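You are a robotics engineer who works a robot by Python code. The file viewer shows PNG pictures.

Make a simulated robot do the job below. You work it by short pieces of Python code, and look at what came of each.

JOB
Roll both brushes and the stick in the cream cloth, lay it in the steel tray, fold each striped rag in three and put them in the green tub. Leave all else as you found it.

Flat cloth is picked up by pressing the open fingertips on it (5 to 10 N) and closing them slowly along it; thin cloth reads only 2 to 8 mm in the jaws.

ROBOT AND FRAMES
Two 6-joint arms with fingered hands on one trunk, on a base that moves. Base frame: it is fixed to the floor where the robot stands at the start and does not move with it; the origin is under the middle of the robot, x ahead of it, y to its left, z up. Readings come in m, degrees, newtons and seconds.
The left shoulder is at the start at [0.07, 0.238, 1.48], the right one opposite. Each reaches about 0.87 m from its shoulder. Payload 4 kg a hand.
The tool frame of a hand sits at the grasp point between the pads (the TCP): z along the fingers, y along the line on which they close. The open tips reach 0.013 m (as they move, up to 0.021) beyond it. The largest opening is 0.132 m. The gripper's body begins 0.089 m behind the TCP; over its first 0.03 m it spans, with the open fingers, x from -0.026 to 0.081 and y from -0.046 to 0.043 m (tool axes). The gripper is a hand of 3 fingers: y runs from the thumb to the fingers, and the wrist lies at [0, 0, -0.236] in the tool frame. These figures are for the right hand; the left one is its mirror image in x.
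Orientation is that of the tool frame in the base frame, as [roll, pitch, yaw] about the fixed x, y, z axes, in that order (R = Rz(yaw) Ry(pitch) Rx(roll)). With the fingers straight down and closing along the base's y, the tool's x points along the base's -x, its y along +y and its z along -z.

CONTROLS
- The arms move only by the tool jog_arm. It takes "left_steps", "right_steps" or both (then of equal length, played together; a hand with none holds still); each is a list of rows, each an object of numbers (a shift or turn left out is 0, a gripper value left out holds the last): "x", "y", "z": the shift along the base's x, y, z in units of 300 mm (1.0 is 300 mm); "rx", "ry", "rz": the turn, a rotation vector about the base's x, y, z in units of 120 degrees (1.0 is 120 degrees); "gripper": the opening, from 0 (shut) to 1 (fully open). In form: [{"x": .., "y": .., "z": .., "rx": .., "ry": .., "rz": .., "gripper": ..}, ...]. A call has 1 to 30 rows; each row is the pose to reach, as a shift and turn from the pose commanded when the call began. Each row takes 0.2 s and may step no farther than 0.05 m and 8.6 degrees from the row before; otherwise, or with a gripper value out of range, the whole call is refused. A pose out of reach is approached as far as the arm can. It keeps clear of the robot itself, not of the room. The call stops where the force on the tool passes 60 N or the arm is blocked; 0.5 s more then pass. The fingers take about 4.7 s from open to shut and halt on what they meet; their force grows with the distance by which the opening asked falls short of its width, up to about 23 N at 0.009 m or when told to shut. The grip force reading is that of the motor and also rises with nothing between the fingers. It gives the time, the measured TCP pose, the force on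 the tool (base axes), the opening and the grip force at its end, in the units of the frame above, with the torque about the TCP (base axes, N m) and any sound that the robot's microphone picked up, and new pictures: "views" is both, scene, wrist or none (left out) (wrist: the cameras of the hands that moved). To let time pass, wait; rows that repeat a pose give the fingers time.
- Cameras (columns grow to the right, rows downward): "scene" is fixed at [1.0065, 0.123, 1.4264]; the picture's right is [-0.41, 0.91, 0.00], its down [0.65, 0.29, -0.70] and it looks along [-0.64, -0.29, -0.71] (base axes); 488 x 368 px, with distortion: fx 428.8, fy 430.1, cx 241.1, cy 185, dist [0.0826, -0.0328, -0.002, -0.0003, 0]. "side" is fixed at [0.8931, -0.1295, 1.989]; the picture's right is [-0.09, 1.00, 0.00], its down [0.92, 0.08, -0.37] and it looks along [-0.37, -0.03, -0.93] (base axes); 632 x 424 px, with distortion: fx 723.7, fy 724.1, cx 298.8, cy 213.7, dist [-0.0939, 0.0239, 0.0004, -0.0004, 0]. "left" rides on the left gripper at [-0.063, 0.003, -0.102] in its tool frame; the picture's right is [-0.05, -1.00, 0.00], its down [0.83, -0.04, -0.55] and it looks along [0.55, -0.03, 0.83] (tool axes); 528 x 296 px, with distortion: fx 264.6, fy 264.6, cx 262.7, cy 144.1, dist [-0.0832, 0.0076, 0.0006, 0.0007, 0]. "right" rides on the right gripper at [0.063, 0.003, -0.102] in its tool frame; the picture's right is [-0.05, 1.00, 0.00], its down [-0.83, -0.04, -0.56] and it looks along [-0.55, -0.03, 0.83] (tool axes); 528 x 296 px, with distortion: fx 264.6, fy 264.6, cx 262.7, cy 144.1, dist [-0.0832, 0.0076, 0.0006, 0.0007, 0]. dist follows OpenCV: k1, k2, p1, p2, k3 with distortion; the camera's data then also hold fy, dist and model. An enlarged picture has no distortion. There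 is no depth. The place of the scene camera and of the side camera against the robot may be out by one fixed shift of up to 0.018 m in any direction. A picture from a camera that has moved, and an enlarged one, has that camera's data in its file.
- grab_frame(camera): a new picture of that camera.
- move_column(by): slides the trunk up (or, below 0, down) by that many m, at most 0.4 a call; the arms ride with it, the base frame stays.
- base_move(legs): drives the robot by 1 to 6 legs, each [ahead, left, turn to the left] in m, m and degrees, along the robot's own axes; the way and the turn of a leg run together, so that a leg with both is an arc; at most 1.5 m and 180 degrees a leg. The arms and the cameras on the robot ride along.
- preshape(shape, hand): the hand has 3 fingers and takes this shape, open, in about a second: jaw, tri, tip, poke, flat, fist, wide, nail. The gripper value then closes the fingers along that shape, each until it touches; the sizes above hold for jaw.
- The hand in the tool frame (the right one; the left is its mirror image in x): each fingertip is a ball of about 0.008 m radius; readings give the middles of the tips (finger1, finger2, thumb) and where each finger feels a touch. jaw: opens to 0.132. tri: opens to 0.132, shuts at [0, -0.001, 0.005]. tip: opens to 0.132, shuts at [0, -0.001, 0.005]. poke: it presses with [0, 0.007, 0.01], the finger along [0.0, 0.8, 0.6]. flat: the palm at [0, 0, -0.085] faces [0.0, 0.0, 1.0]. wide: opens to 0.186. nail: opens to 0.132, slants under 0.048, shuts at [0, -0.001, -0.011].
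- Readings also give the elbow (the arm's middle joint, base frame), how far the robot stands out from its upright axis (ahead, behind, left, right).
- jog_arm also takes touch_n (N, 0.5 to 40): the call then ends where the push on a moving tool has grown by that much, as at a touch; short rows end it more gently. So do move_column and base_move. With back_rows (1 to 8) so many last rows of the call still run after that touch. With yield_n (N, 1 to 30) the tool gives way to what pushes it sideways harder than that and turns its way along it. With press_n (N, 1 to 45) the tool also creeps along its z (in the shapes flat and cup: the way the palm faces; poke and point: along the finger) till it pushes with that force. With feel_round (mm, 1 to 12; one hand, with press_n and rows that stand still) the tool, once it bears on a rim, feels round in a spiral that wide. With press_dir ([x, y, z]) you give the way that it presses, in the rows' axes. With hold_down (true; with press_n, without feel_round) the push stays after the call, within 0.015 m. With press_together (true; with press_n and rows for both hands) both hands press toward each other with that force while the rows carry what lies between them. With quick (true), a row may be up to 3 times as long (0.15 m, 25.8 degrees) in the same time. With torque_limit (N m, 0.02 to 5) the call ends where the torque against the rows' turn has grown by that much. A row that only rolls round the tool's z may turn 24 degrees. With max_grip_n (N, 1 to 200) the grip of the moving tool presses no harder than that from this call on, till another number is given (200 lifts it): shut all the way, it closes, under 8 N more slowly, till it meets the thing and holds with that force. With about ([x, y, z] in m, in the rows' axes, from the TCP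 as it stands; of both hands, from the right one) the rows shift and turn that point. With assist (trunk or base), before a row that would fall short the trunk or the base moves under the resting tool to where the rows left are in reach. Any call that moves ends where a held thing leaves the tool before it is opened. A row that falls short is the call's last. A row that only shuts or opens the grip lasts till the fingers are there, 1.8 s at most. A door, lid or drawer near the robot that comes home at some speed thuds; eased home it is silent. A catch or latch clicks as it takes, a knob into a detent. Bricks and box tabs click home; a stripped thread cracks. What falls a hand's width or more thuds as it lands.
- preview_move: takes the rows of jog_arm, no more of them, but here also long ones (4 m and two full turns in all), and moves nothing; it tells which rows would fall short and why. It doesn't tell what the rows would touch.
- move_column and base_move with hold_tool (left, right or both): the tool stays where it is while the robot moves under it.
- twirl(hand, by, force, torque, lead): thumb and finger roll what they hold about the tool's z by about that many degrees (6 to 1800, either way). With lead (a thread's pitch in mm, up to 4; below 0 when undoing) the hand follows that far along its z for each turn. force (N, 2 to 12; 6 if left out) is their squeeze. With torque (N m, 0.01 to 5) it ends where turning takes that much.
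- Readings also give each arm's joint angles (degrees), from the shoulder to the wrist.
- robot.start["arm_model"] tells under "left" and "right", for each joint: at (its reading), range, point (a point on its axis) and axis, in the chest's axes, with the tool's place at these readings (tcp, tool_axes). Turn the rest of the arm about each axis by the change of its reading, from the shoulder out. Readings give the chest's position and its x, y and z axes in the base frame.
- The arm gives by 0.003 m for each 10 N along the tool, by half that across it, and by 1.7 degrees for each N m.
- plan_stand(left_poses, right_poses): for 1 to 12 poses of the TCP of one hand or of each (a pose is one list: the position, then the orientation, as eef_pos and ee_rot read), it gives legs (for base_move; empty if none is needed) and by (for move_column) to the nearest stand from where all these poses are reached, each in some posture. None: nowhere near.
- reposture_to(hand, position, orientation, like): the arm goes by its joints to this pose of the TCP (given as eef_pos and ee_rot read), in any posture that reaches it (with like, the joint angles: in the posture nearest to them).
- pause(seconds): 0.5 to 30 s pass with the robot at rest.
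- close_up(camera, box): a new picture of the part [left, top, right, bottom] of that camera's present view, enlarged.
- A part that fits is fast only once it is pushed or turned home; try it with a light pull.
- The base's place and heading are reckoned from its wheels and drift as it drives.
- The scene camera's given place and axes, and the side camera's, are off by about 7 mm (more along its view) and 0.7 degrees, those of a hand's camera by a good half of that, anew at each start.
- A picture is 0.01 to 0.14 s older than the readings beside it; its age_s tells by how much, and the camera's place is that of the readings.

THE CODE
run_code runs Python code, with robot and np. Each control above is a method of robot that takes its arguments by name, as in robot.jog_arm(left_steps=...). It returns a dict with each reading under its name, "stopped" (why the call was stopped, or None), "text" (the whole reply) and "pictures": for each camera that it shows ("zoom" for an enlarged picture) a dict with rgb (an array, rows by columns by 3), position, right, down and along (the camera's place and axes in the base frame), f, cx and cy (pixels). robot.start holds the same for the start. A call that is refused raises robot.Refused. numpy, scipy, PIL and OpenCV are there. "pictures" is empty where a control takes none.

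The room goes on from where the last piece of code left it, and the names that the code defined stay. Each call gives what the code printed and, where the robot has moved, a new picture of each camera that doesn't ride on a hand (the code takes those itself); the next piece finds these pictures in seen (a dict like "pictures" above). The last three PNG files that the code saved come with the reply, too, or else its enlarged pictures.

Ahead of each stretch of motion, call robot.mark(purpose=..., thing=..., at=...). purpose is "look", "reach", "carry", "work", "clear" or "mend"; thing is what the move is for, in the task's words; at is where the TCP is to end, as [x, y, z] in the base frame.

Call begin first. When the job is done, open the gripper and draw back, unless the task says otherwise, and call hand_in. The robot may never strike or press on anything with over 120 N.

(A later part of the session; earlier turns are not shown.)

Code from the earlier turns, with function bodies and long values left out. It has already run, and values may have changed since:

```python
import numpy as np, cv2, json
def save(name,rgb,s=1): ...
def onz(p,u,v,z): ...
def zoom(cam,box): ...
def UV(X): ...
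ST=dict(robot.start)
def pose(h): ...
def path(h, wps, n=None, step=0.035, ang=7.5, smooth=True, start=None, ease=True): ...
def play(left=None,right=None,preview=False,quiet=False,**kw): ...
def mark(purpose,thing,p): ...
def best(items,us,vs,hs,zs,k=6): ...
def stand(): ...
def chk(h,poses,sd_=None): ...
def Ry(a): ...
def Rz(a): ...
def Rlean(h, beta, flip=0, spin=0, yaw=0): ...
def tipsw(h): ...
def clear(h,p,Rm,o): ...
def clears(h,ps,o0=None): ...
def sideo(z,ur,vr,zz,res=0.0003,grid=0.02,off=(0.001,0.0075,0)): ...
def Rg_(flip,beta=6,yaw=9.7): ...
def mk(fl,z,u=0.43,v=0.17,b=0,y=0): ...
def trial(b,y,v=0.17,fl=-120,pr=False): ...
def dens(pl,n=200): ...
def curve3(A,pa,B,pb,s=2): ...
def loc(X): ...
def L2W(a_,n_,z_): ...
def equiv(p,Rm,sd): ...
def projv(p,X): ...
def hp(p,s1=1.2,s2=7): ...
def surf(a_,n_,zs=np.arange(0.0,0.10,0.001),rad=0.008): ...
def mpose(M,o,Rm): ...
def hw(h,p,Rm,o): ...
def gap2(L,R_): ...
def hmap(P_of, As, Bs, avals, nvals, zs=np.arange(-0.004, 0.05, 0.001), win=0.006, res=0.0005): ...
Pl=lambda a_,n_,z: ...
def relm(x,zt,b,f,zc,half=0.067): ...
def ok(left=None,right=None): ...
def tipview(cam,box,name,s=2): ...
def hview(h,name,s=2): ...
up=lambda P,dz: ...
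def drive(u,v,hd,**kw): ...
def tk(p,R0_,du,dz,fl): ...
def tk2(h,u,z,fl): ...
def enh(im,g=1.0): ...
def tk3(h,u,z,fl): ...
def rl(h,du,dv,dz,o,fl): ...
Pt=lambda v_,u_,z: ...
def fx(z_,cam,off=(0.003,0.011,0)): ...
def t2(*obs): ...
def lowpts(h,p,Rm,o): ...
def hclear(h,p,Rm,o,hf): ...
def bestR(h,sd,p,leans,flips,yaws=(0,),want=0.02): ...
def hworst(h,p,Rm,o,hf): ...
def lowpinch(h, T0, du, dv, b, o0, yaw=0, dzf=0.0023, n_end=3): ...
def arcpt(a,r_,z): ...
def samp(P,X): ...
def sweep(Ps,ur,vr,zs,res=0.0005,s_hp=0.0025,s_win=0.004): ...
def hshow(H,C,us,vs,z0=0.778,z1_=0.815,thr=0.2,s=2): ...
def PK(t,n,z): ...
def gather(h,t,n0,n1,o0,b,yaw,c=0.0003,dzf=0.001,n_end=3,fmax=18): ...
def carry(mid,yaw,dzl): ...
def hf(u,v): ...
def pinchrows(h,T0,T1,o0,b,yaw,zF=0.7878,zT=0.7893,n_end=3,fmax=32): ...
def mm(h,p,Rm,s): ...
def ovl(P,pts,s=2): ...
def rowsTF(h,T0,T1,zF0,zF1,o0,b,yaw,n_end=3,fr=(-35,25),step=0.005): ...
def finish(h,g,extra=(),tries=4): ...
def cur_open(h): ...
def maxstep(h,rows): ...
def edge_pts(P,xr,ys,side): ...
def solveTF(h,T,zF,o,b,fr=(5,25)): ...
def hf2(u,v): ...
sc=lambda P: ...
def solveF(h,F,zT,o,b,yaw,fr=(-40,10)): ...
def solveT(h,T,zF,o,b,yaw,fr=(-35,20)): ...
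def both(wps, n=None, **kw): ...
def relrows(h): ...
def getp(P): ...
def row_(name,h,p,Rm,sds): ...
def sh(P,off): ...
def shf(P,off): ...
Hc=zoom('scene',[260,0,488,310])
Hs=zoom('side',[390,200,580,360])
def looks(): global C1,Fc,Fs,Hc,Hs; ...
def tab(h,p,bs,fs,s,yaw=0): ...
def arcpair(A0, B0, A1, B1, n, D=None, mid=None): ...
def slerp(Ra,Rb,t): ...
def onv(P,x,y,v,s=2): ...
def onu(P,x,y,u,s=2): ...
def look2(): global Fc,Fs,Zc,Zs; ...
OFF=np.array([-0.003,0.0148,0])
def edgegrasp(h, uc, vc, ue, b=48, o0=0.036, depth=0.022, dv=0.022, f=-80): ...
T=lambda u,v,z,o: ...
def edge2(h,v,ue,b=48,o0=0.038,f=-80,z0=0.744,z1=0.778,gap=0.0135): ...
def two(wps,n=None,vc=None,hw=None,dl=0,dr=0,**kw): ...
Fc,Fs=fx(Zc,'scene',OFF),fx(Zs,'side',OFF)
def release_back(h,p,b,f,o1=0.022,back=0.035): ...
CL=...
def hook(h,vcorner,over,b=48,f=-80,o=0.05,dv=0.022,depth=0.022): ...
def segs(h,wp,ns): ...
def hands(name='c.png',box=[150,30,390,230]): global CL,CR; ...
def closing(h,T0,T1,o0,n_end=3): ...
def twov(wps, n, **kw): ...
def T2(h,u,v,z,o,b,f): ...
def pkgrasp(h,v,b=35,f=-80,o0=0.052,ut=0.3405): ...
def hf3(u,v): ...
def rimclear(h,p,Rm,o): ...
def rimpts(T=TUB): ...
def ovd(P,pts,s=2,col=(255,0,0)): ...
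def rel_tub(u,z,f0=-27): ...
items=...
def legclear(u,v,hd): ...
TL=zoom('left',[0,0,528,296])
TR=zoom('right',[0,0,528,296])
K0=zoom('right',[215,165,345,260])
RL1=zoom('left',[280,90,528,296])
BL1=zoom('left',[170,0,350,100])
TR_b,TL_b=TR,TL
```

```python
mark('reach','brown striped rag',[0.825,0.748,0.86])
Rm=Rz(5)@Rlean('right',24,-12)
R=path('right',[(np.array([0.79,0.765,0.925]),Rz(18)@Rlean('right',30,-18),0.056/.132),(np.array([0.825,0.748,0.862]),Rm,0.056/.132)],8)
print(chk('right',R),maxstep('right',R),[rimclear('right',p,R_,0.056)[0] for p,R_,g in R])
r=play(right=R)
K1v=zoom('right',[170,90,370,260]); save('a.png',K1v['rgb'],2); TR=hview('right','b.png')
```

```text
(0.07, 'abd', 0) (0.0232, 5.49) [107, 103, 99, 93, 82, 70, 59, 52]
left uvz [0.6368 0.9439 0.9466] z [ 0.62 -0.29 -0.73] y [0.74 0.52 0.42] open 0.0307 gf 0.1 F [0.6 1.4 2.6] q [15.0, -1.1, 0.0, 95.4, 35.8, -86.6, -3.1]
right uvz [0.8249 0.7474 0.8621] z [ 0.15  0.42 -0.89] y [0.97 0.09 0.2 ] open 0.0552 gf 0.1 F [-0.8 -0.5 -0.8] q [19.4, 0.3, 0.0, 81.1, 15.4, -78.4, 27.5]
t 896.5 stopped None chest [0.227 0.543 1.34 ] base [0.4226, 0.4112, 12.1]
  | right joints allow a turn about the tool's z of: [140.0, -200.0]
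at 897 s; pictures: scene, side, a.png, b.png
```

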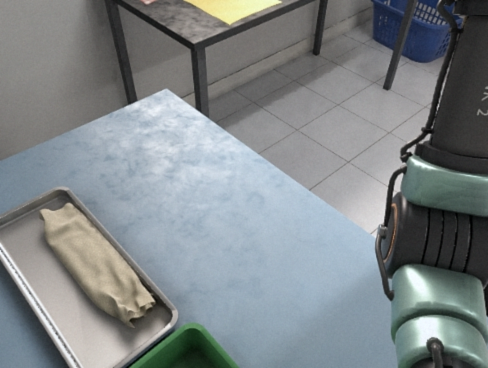

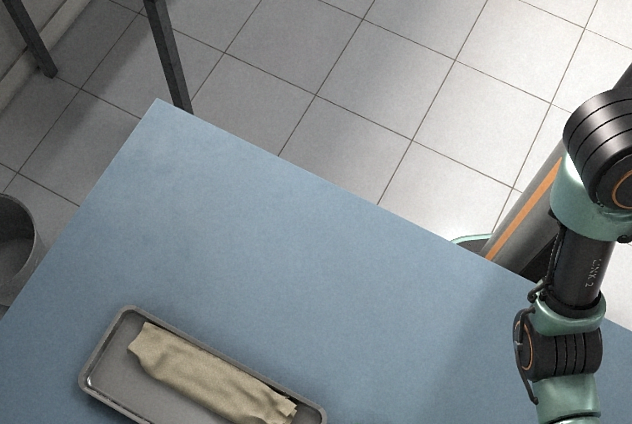

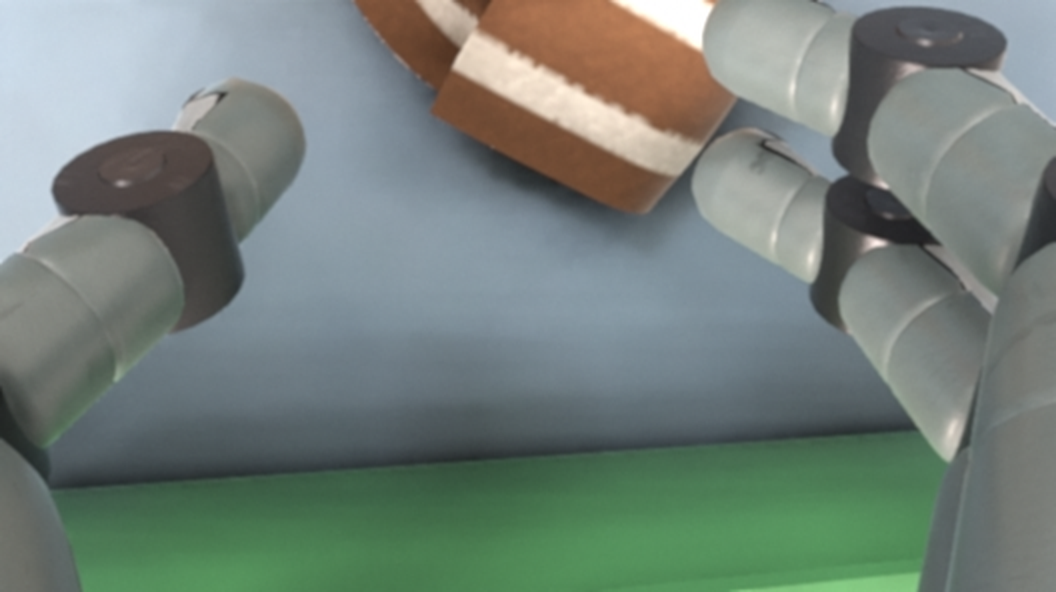

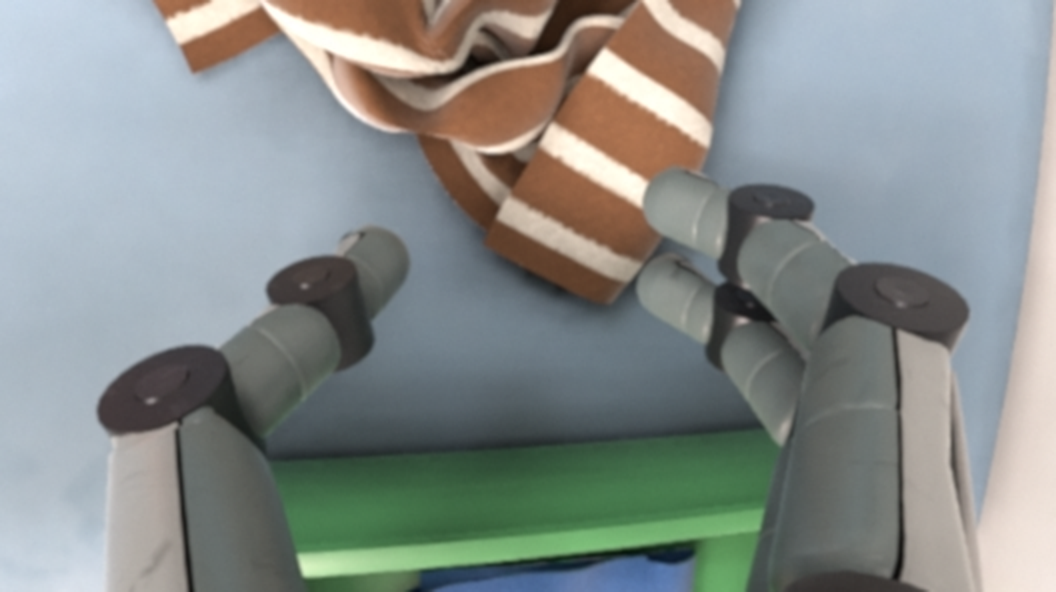

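```python
K2v=zoom('right',[195,30,375,165]); save('a.png',K2v['rgb'],2)
print('K1',t2((K0,300,376),(K1v,433,113)))
print('s1a',t2((K0,350,343),(K1v,452,68)),'s1b',t2((K0,395,313),(K1v,474,30)))
print('fold end',t2((TR_b,536,502),(K1v,645,212)))
print('s1 fold',t2((K0,553,566),(K1v,706,143)),t2((K0,510,588),(K1v,674,177)))
print('s2a',t2((K0,492,255),(TR,539,145)),t2((K0,540,227),(TR,553,122)),'s3',t2((K0,640,182),(TR,587,72)),t2((K0,688,160),(TR,604,47)))
print('flat brown',t2((TL_b,667,17),(TR,193,72)))
print('tub bottom',[UV(onz(TR,x/2,y/2,0.78)).round(3) for x,y in [(280,460),(760,430)]],'rim',[UV(onz(TR,x/2,y/2,0.852)).round(3) for x,y in [(310,552),(750,503)]])
```

```text
K1 (array([0.823 , 0.748 , 0.7872]), array([0.0009, 0.0009]))
s1a (array([0.8264, 0.7574, 0.791 ]), array([0.0005, 0.0005])) s1b (array([0.8306, 0.7655, 0.792 ]), array([0.0006, 0.0006]))
fold end (array([0.8728, 0.7266, 0.7843]), array([0.0013, 0.0013]))
s1 fold (array([0.8865, 0.7421, 0.7851]), array([0.0004, 0.0004])) (array([0.8766, 0.7354, 0.7917]), array([0.0007, 0.0007]))
s2a (array([0.84  , 0.783 , 0.7952]), array([0.0002, 0.0002])) (array([0.8439, 0.791 , 0.7986]), array([0.0006, 0.0006])) s3 (array([0.8526, 0.8063, 0.8069]), array([0.0005, 0.0005])) (array([0.8567, 0.8137, 0.8109]), array([0.0005, 0.0005]))
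flat brown (array([0.7219, 0.8022, 0.7822]), array([0.0011, 0.0011]))
tub bottom [array([0.747, 0.662, 0.78 ]), array([0.952, 0.666, 0.78 ])] rim [array([0.773, 0.672, 0.852]), array([0.897, 0.677, 0.852])]
at 897 s; pictures: a.png
```

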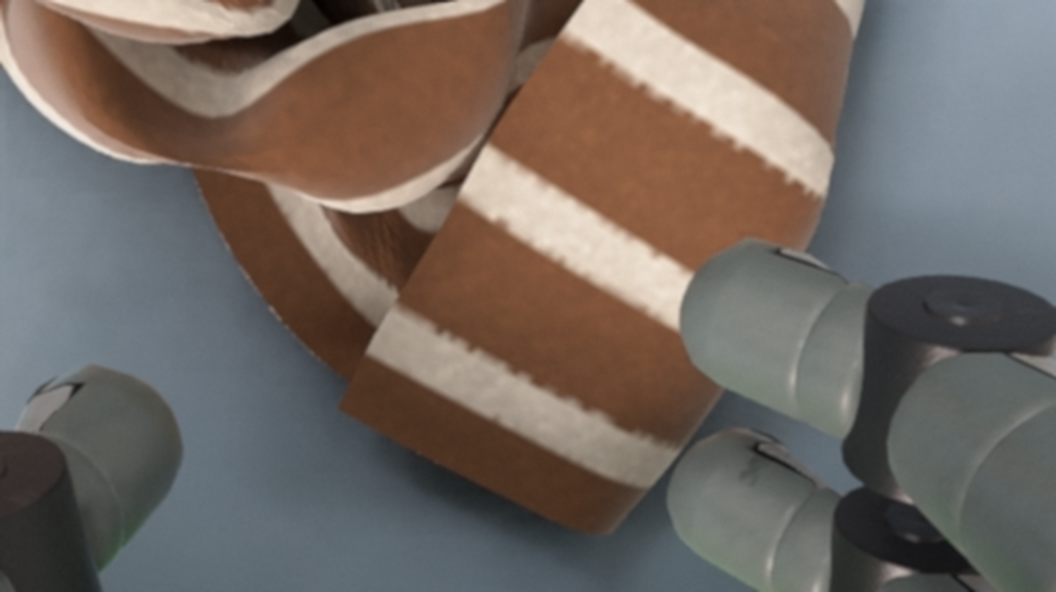

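```python
b_,yw=22,-3
F=[0.8675,0.7455,0.7925]; o0=0.046
P0,T0,f0=solveF('right',F,0.7925,o0,b_,yw); print(P0[0].round(4),T0.round(4),f0,chk('right',[P0]),rimclear('right',P0[0],P0[1],o0))
for o in (0.03,0.015,0.0):
    P,T,f=solveF('right',F,0.7925,o,b_,yw); print(o,T.round(4),f,chk('right',[P]),rimclear('right',P[0],P[1],o))
mark('reach','brown striped rag',P0[0])
R=path('right',[(P0[0]+[0,0,0.025],P0[1],o0/.132),(P0[0]+[0,0,0.006],P0[1],o0/.132)],4)+[(P0[0]+[0,0,0.002],P0[1],o0/.132),P0]
print(maxstep('right',R))
r=play(right=R); print(tipsw('right').round(4),[l for l in r['text'].split('\n') if 'touch' in l])
K3v=zoom('right',[170,50,370,220]); save('a.png',K3v['rgb'],2)
```

```text
[0.8363 0.7564 0.7989] [0.8049 0.7595 0.7924] -5.0 (0.049, 'far', 0) (16, -5)
0.03 [0.8208 0.7587 0.7926] -6.5 (0.047, 'far', 0) (16, -5)
0.015 [0.8357 0.7579 0.7926] -9.5 (0.049, 'far', 0) (15, -5)
0.0 [0.8483 0.7573 0.7925] -16.0 (0.058, 'far', 0) (13, -5)
(0.0179, 5.02)
left uvz [0.6367 0.9439 0.9466] z [ 0.62 -0.29 -0.73] y [0.74 0.52 0.42] open 0.0307 gf 0.1 F [0.6 1.4 2.8] q [15.0, -1.1, 0.0, 95.4, 35.8, -86.6, -3.1]
right uvz [0.8367 0.7566 0.7995] z [ 0.1   0.37 -0.92] y [ 0.99 -0.05  0.09] open 0.0459 gf 0.1 F [-0.4 -0.4  0.1] q [26.0, -0.1, 0.0, 61.1, 15.0, -69.6, 34.3]
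t 898.1 stopped None chest [0.227 0.543 1.34 ] base [0.4226, 0.4112, 12.1]
  | right joints allow a turn about the tool's z of: [130.0, -200.0]
[[0.8685 0.7692 0.8016]
 [0.8683 0.7462 0.7926]
 [0.8062 0.7594 0.7934]] []
at 898 s; pictures: scene, side, a.png
```

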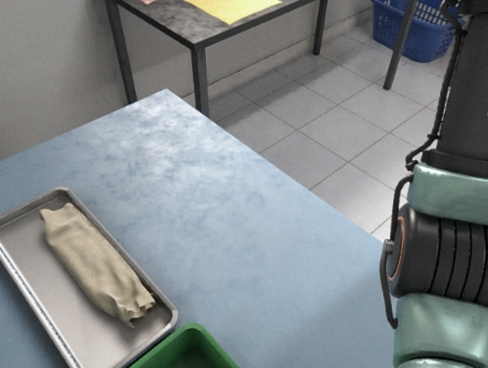

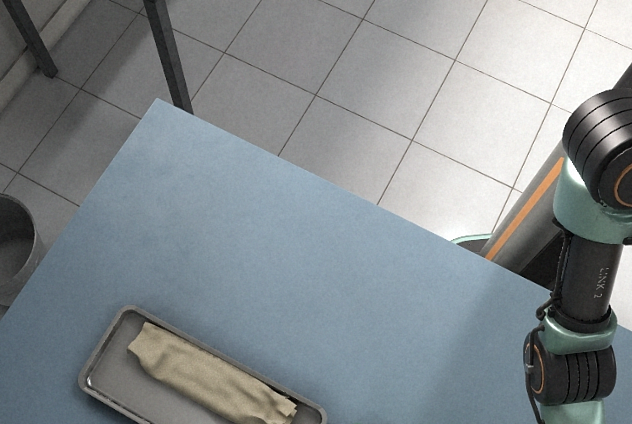

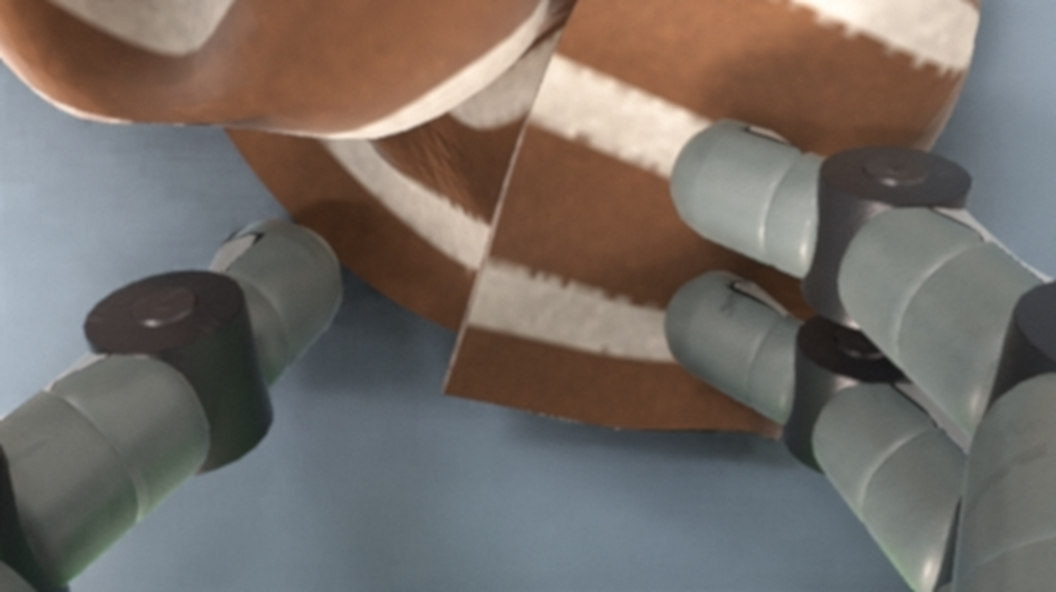

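```python
for z in (0.787,0.795,0.80,0.805,0.81):
    a=UV(onz(K3v,443/2,394/2,z)); s1=UV(onz(K3v,477/2,290/2,z+0.003)); c=UV(onz(K3v,552/2,52/2,z+0.006))
    print(z,a.round(4),s1.round(4),c.round(4),round(np.linalg.norm(a-c),4), round(np.linalg.norm(a-np.array([0.8683,0.7462,0.7835])),4))
print(np.linalg.norm(np.array([0.823,0.748,0.7872])-[0.8439,0.791,0.7986]))
```

```text
0.787 [0.8265 0.7408 0.787 ] [0.8332 0.7563 0.79  ] [0.8464 0.7876 0.793 ] 0.0512 0.0423
0.795 [0.8267 0.743  0.795 ] [0.833  0.7576 0.798 ] [0.8454 0.7869 0.801 ] 0.048 0.0432
0.8 [0.8269 0.7444 0.8   ] [0.8328 0.7584 0.803 ] [0.8447 0.7865 0.806 ] 0.0461 0.0446
0.805 [0.827  0.7458 0.805 ] [0.8327 0.7592 0.808 ] [0.844 0.786 0.811] 0.0441 0.0466
0.81 [0.8271 0.7471 0.81  ] [0.8326 0.76   0.813 ] [0.8434 0.7856 0.816 ] 0.0421 0.049
0.04915048321227375
at 898 s; pictures: none, as the robot has not moved
```

```python
G=[]
for o in list(np.arange(0.041,0,-0.005))+[0,0,0]:
    P,T,f=solveF('right',F,0.7928,max(o,0),b_,yw); G.append(P)
print(maxstep('right',G))
mark('reach','brown striped rag',G[-1][0])
r=play(right=G); print(tipsw('right').round(4),[l for l in r['text'].split('\n') if 'touch' in l])
K4v=zoom('right',[170,50,370,220]); save('a.png',K4v['rgb'],2)
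```

```text
(0.0024, 2.5)
left uvz [0.6367 0.944  0.9468] z [ 0.62 -0.3  -0.73] y [0.74 0.52 0.42] open 0.0307 gf 0.1 F [0.5 1.3 2.7] q [15.0, -1.1, 0.0, 95.4, 35.8, -86.6, -3.1]
right uvz [0.8568 0.7556 0.8001] z [ 0.26  0.36 -0.9 ] y [ 0.96 -0.05  0.26] open 0.0 gf 15.9 F [-0.5 -0.2  1.2] q [23.5, -1.6, 0.0, 63.9, 7.2, -62.4, 34.0]
t 901.4 stopped None chest [0.227 0.543 1.34 ] base [0.4226, 0.4112, 12.1]
  | right joints allow a turn about the tool's z of: [130.0, -200.0]
[[0.861  0.7684 0.7996]
 [0.8617 0.7459 0.7924]
 [0.8512 0.7574 0.7938]] []
at 901 s; pictures: scene, side, a.png
```

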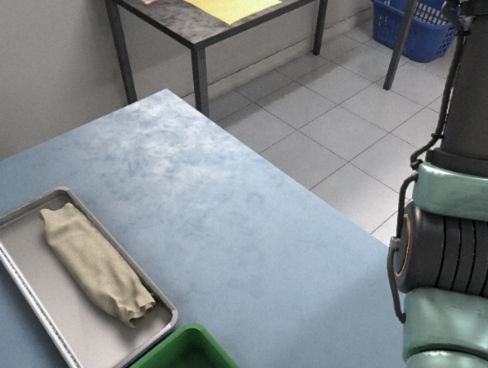

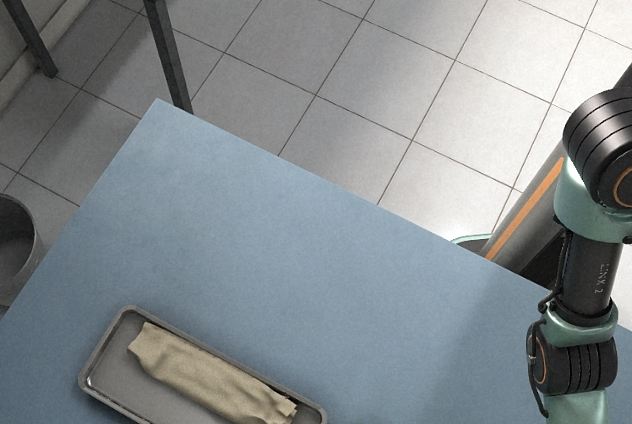

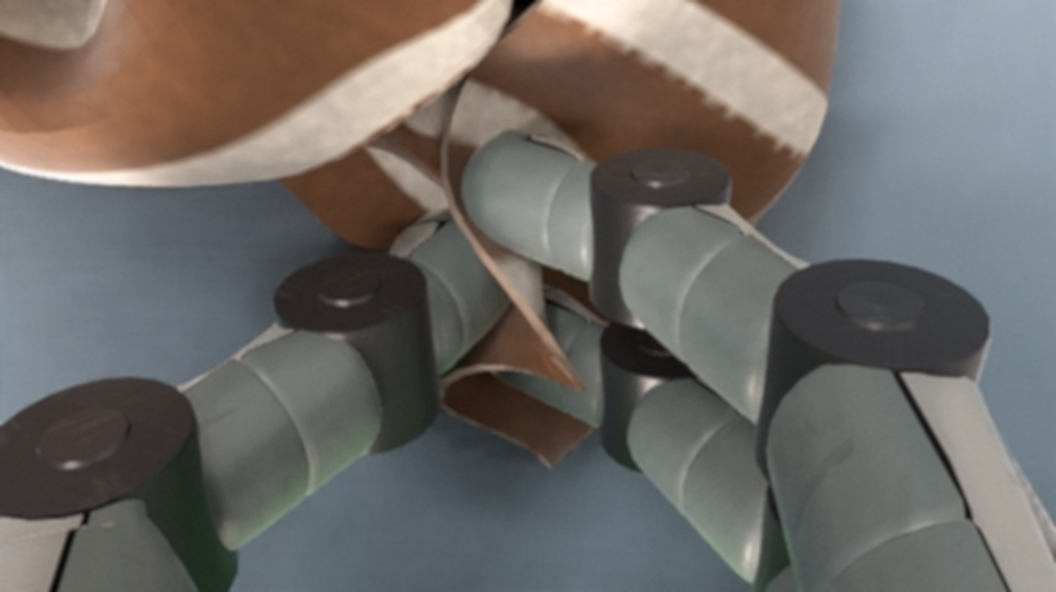

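```python
S0=(0.056,0.42,0,1.34)
for p in ([0.52,0.29,1.25],[0.56,0.29,1.25],[0.56,0.29,1.31],[0.60,0.29,1.31]): tab('right',p,(60,70,80,90),(0,-10,-20,-30),S0)
tab('left',[0.56,0.33,1.02],(70,85,99,110),(0,-10,-20),S0)
for S in (S0,(0.0,0.42,0,1.34),(0.0,0.42,0,1.455),(0.056,0.42,0,1.455)):
    print(S,[mm('left',[u,0.42+0.121,z],Rlean('left',b,f),S) for u,z,b,f in [(0.45,1.17,80,-10),(0.29,1.17,85,-10),(0.29,1.0,75,-10),(0.30,0.86,62,-10),(0.345,0.828,58,-10),(0.43,0.825,52,-12),(0.54,0.828,48,-15),(0.652,0.86,44,-18),(0.457,0.8175,45,-57),(0.23,0.80,48,-80)]])
```

```text
right [0.52 0.29 1.25]
    60   35w   42r   31r   21r
    70   53r   43r   35r   28r
    80   54r   49r   44r   40r
    90   59r   59r   59r   59r
right [0.56 0.29 1.25]
    60   21w   42w   54r   42r
    70   59w   72r   62r   53r
    80   86r   80r   74r   69r
    90   92r   92r   92r   92r
right [0.56 0.29 1.31]
    60   10w   28w   49w   46r
    70   51w   66w   63r   54r
    80   83r   77r   71r   66r
    90   84r   84r   84r   84r
right [0.6  0.29 1.31]
    60    3w   20w   39w   62w
    70   39w   52w   68w   85r
    80   71w   79w   88w   97w
    90   98w   98w   98w   98w
left [0.56 0.33 1.02]
    70  -51a  -58a  -63a
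    85  -25a  -27a  -27a
    99  -14a   -9a   -5a
    110   -5a    6a   10f
(0.056, 0.42, 0, 1.34) ['  22r', ' -23r', '  12r', '  59r', '  85r', ' 110r', ' 106f', '  55f', ' 118a', '  78s']
(0.0, 0.42, 0, 1.34) ['  53r', ' -10r', '  26r', '  77r', ' 111r', ' 126f', '  65f', '   8f', ' 113a', ' 102s']
(0.0, 0.42, 0, 1.455) ['  94r', '  21r', '  94r', '  92f', '  59f', '  35f', ' -14f', ' -58f', '  27f', '  -0f']
(0.056, 0.42, 0, 1.455) ['  57r', '   6r', '  73r', ' 111f', '  82f', '  65f', '  22f', ' -16f', '  48f', '  -2f']
at 901 s; pictures: none, as the robot has not moved
```

```python
def rb(a,l,z,s=None):
    s=stand() if s is None else s
    return np.array([s[0],s[1],0])+Rz(s[2])@np.array([a,l,0])+[0,0,z]
hd=stand()[2]; print(stand())
for l in (-0.09,-0.06,-0.03):
    tab('right',[0.056+0.53,0.42+l,1.29],(55,62,70),(-10,-20,-30),S0)
Rw=[(np.array([0.853,0.757,0.835]),Rz(-2)@Rlean('right',24,-16),0),(np.array([0.835,0.772,0.93]),Rz(8)@Rlean('right',36,-18),0),(np.array([0.80,0.785,1.08]),Rz(20)@Rlean('right',50,-20),0),(np.array([0.755,0.795,1.21]),Rz(30)@Rlean('right',60,-20),0),(rb(0.53,-0.06,1.29),Rz(hd)@Rlean('right',65,-20),0)]
R=path('right',Rw,20)
L=path('left',[(rb(0.53,0.15,1.0),Rz(hd)@Rlean('left',62,-12),0.036/.132),(rb(0.51,0.17,1.03),Rz(hd)@Rlean('left',88,0),0.036/.132)],20)
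print(chk('right',R),chk('left',L),maxstep('right',R),maxstep('left',L),R[-1][0].round(3),L[-1][0].round(3))
```

```text
(np.float64(0.22686954960957895), np.float64(0.5425642611340585), 35.6, np.float64(1.3397))
right [0.586 0.33  1.29 ]
    55    0w   18w   38w
    62   28w   44w   64w
    70   56w   70w   74r
right [0.586 0.36  1.29 ]
    55   -5w    9w   26w
    62   22w   36w   53w
    70   52w   64w   75r
right [0.586 0.39  1.29 ]
    55   -9w    2w   16w
    62   18w   29w   43w
    70   47w   57w   68w
(0.047, 'wrist', 19) (0.062, 'abd', 0) (0.0277, 5.05) (0.0095, 2.99) [0.693 0.802 1.29 ] [0.543 0.978 1.03 ]
at 901 s; pictures: none, as the robot has not moved
```

```python
mark('carry','brown striped rag',R[-1][0])
r=play(L,R)
TL=hview('left','a.png'); TR=hview('right','b.png')
```

```text
left uvz [0.5421 0.9771 1.0304] z [ 0.58 -0.81 -0.04] y [ 0.81  0.58 -0.  ] open 0.0363 gf 0.1 F [1.4 2.3 4.3] q [19.4, 21.7, 0.0, 69.3, 108.2, -97.4, -0.3]
right uvz [0.6926 0.8018 1.2881] z [-0.41  0.82 -0.39] y [0.77 0.54 0.34] open 0.0 gf 15.5 F [ 0.2 -3.   0.5] q [42.8, 7.9, 0.0, 106.4, 78.1, -103.1, 36.9]
t 906.6 stopped None chest [0.227 0.543 1.34 ] base [0.4226, 0.4112, 12.1]
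  | left joints allow a turn about the tool's z of: [170.0, -170.0]
  | right joints allow a turn about the tool's z of: [130.0, -200.0]
at 907 s; pictures: scene, side, a.png, b.png
```

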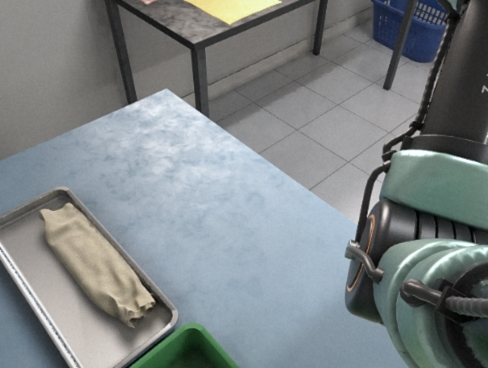

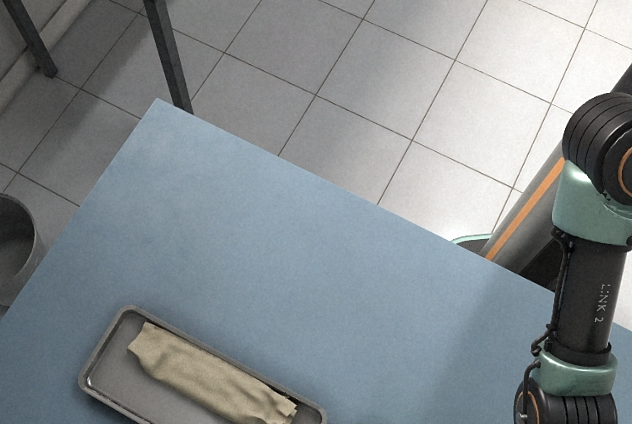

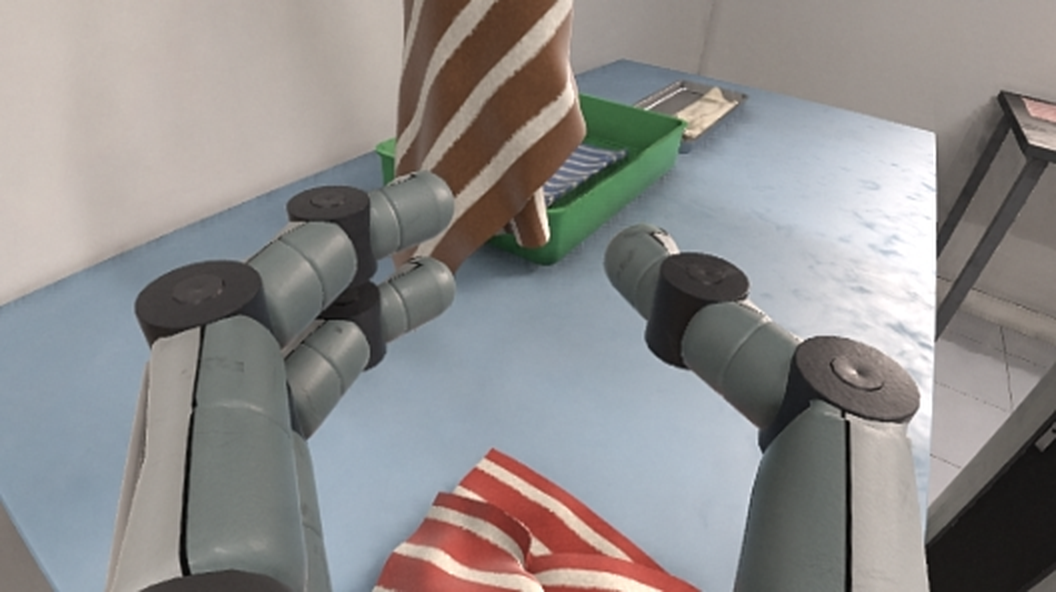

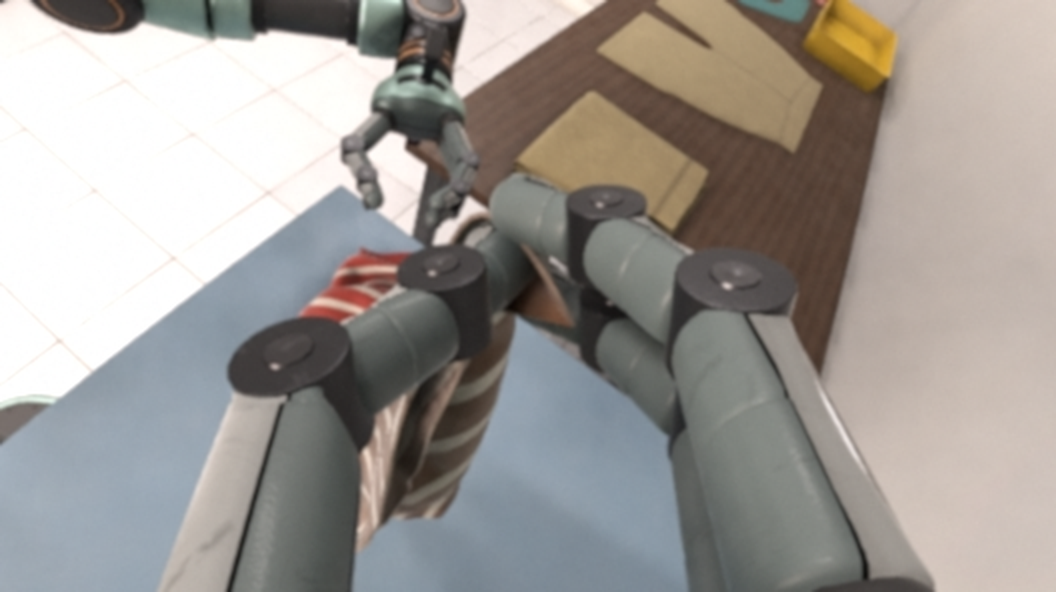

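```python
K5v=zoom('right',[190,70,330,200]); save('a.png',K5v['rgb'],2)
Q=zoom('left',[170,0,330,170]); save('b.png',Q['rgb'],2)
print(tipsw('right').round(4))
```

```text
[[0.6853 0.8092 1.2961]
 [0.6988 0.8049 1.2778]
 [0.6859 0.8017 1.2852]]
at 911 s; pictures: a.png, b.png
```

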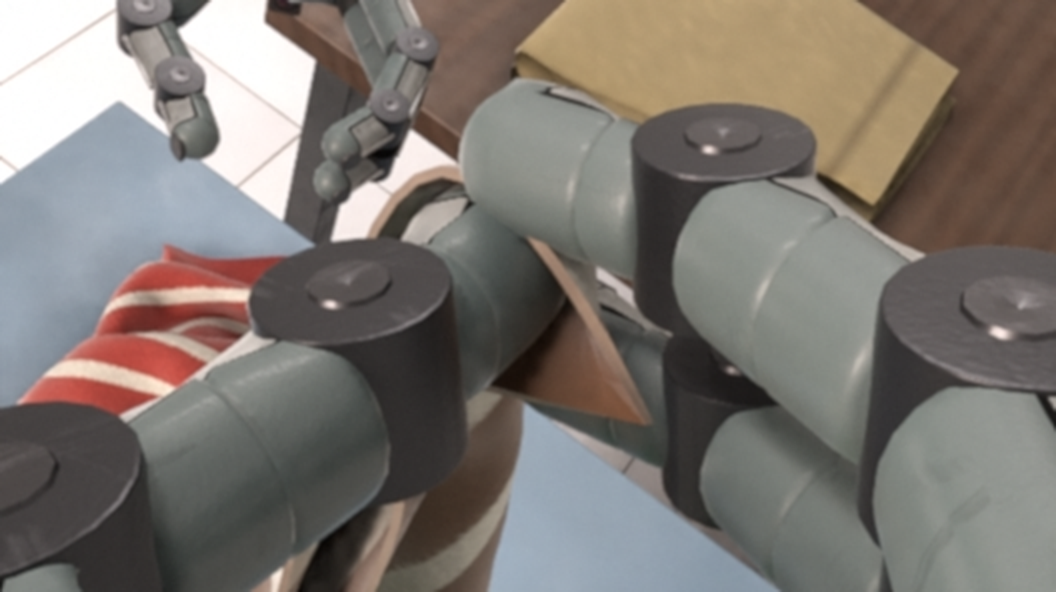

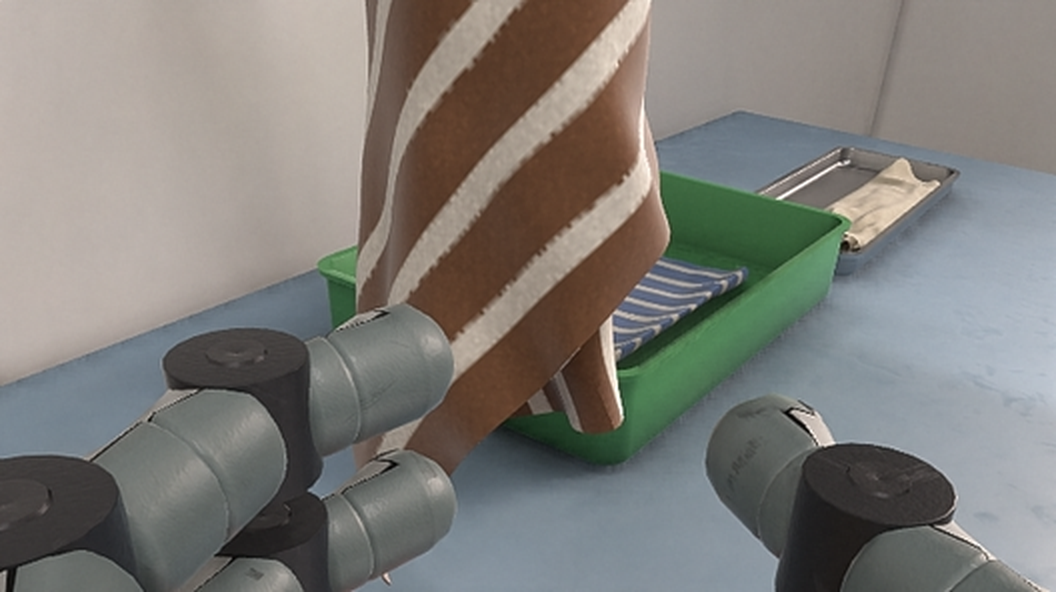

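```python
mark('carry','brown striped rag',[0.56,0.36,1.29])
r=drive(0.03,0.42,0)
def look3():
    global Hc,Hs,CL,Fc,Fs
    Hc=zoom('scene',[240,0,488,368]); Hs=zoom('side',[380,230,632,424]); CL=zoom('left',[0,0,528,296])
    Fc,Fs=fx(Hc,'scene',OFF),fx(Hs,'side',OFF)
    save('a.png',Hc['rgb'],2); save('b.png',Hs['rgb'],2); save('c.png',CL['rgb'],2)
look3()
```

```text
left uvz [0.5388 0.5836 1.0305] z [-0.01 -1.   -0.04] y [ 1.   -0.01 -0.  ] open 0.0363 gf 0.1 F [2.8 0.9 4.2] q [19.5, 21.6, 0.0, 69.1, 108.1, -97.5, -0.4]
right uvz [0.5566 0.3532 1.2888] z [ 0.15  0.91 -0.39] y [ 0.94 -0.01  0.34] open 0.0 gf 15.6 F [-1.5 -2.5 -0.1] q [42.8, 7.9, 0.0, 106.4, 78.2, -103.1, 36.9]
t 913.4 stopped None chest [0.028 0.418 1.34 ] base [0.194, 0.3708, -24.3]
at 914 s; pictures: scene, side, a.png, b.png, c.png
```

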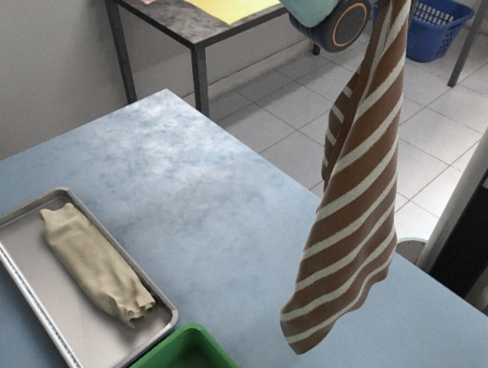

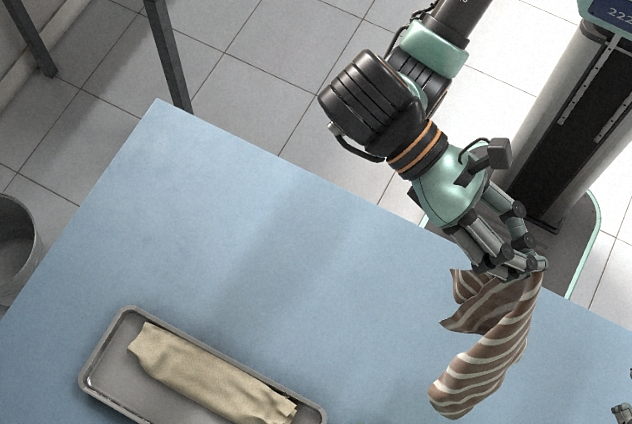

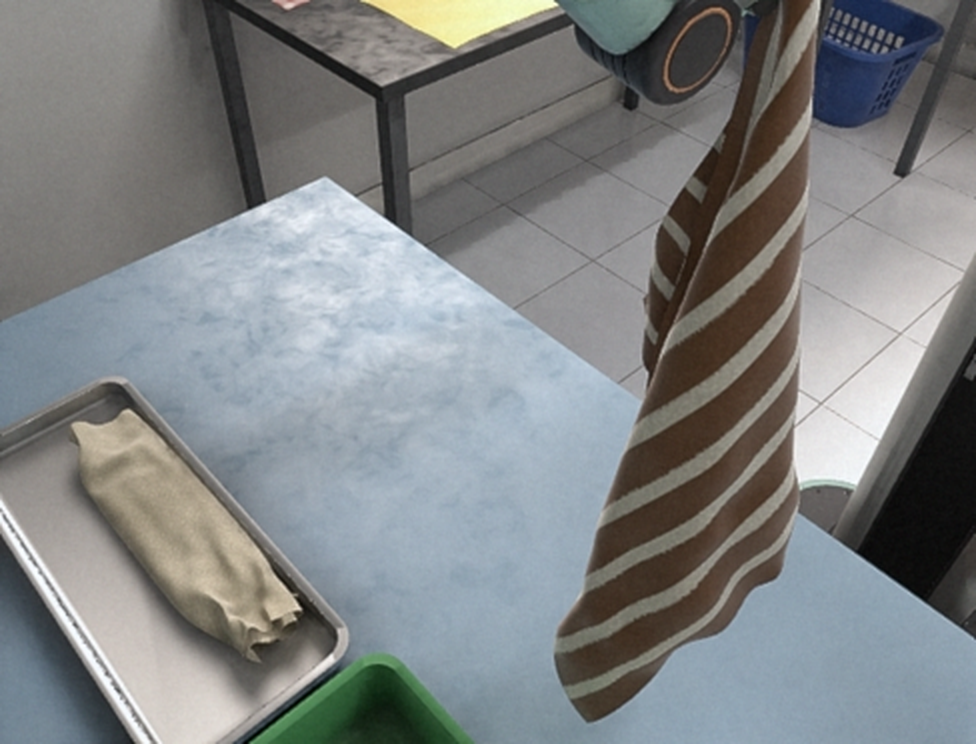

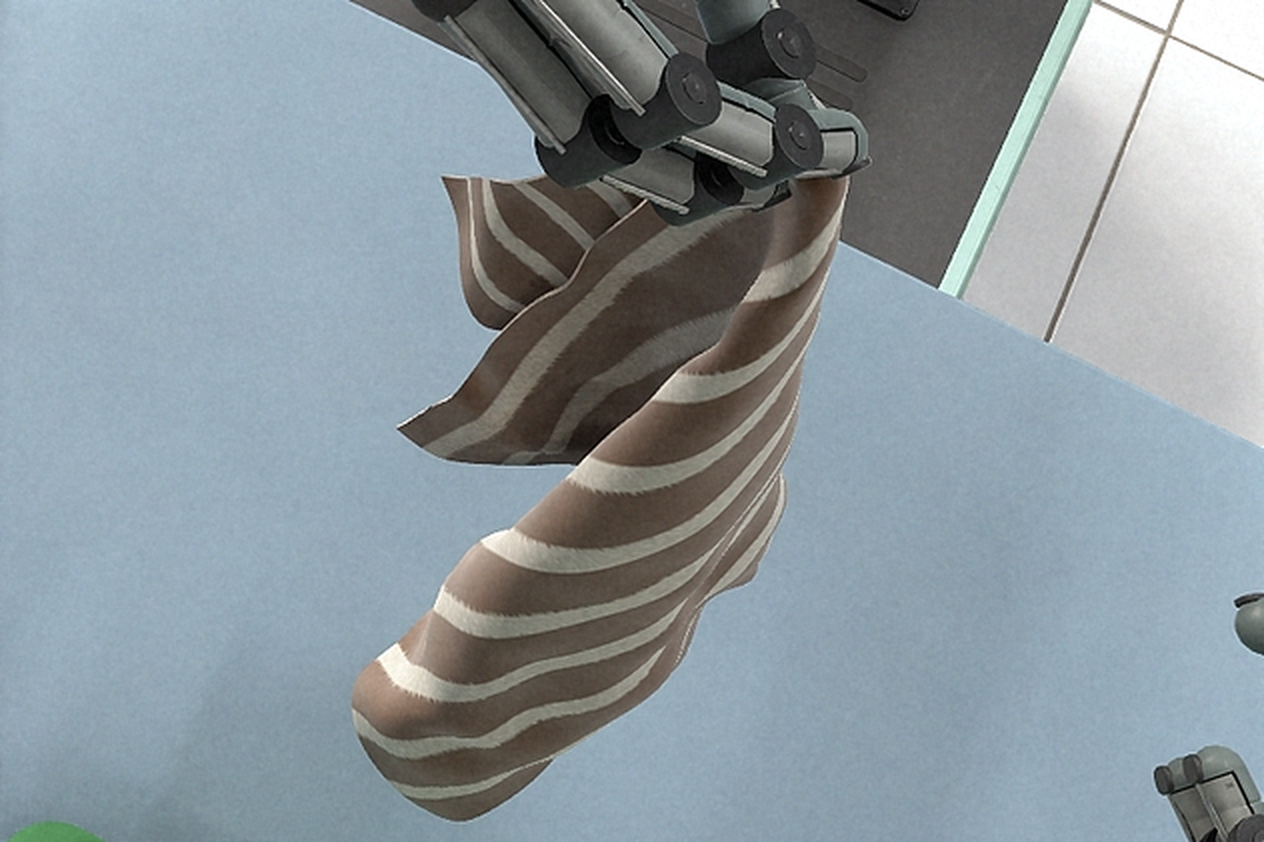

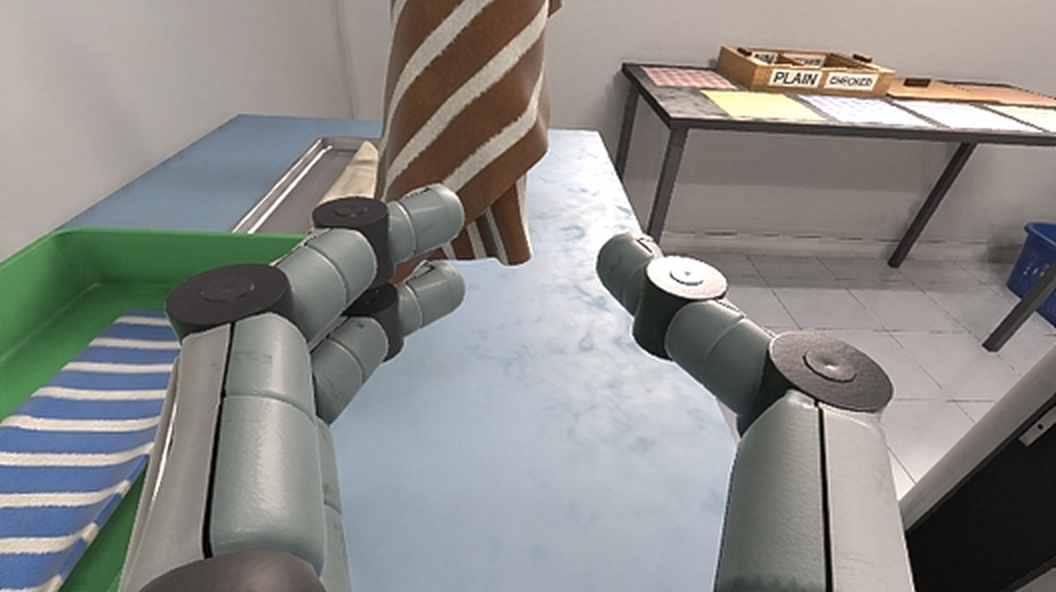

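```python
Zs2=zoom('side',[430,245,530,345]); Zc2=zoom('scene',[290,50,390,220]); CR=zoom('right',[100,100,330,296])
save('a.png',Zs2['rgb'],2); save('b.png',Zc2['rgb'],2); save('c.png',CR['rgb'],2)
p,Rm=pose('right')
for z in (1.06,1.04,1.02,1.0): 
    X=UV(onz(Fs,442/2,177/2,z)); print(z,X.round(3),np.linalg.norm(X-p).round(3))
print(t2((Fs,442,177),(Fc,644,298)))
save('d.png',ovl(Fs,tipsw('right').tolist()+tipsw('left').tolist()))
```

```text
1.06 [0.516 0.297 1.06 ] 0.239
1.04 [0.508 0.298 1.04 ] 0.259
1.02 [0.501 0.299 1.02 ] 0.28
1.0 [0.493 0.3   1.   ] 0.3
(array([0.5172, 0.297 , 1.0618]), array([0.0006, 0.0006]))
at 917 s; pictures: b.png, c.png, d.png
```

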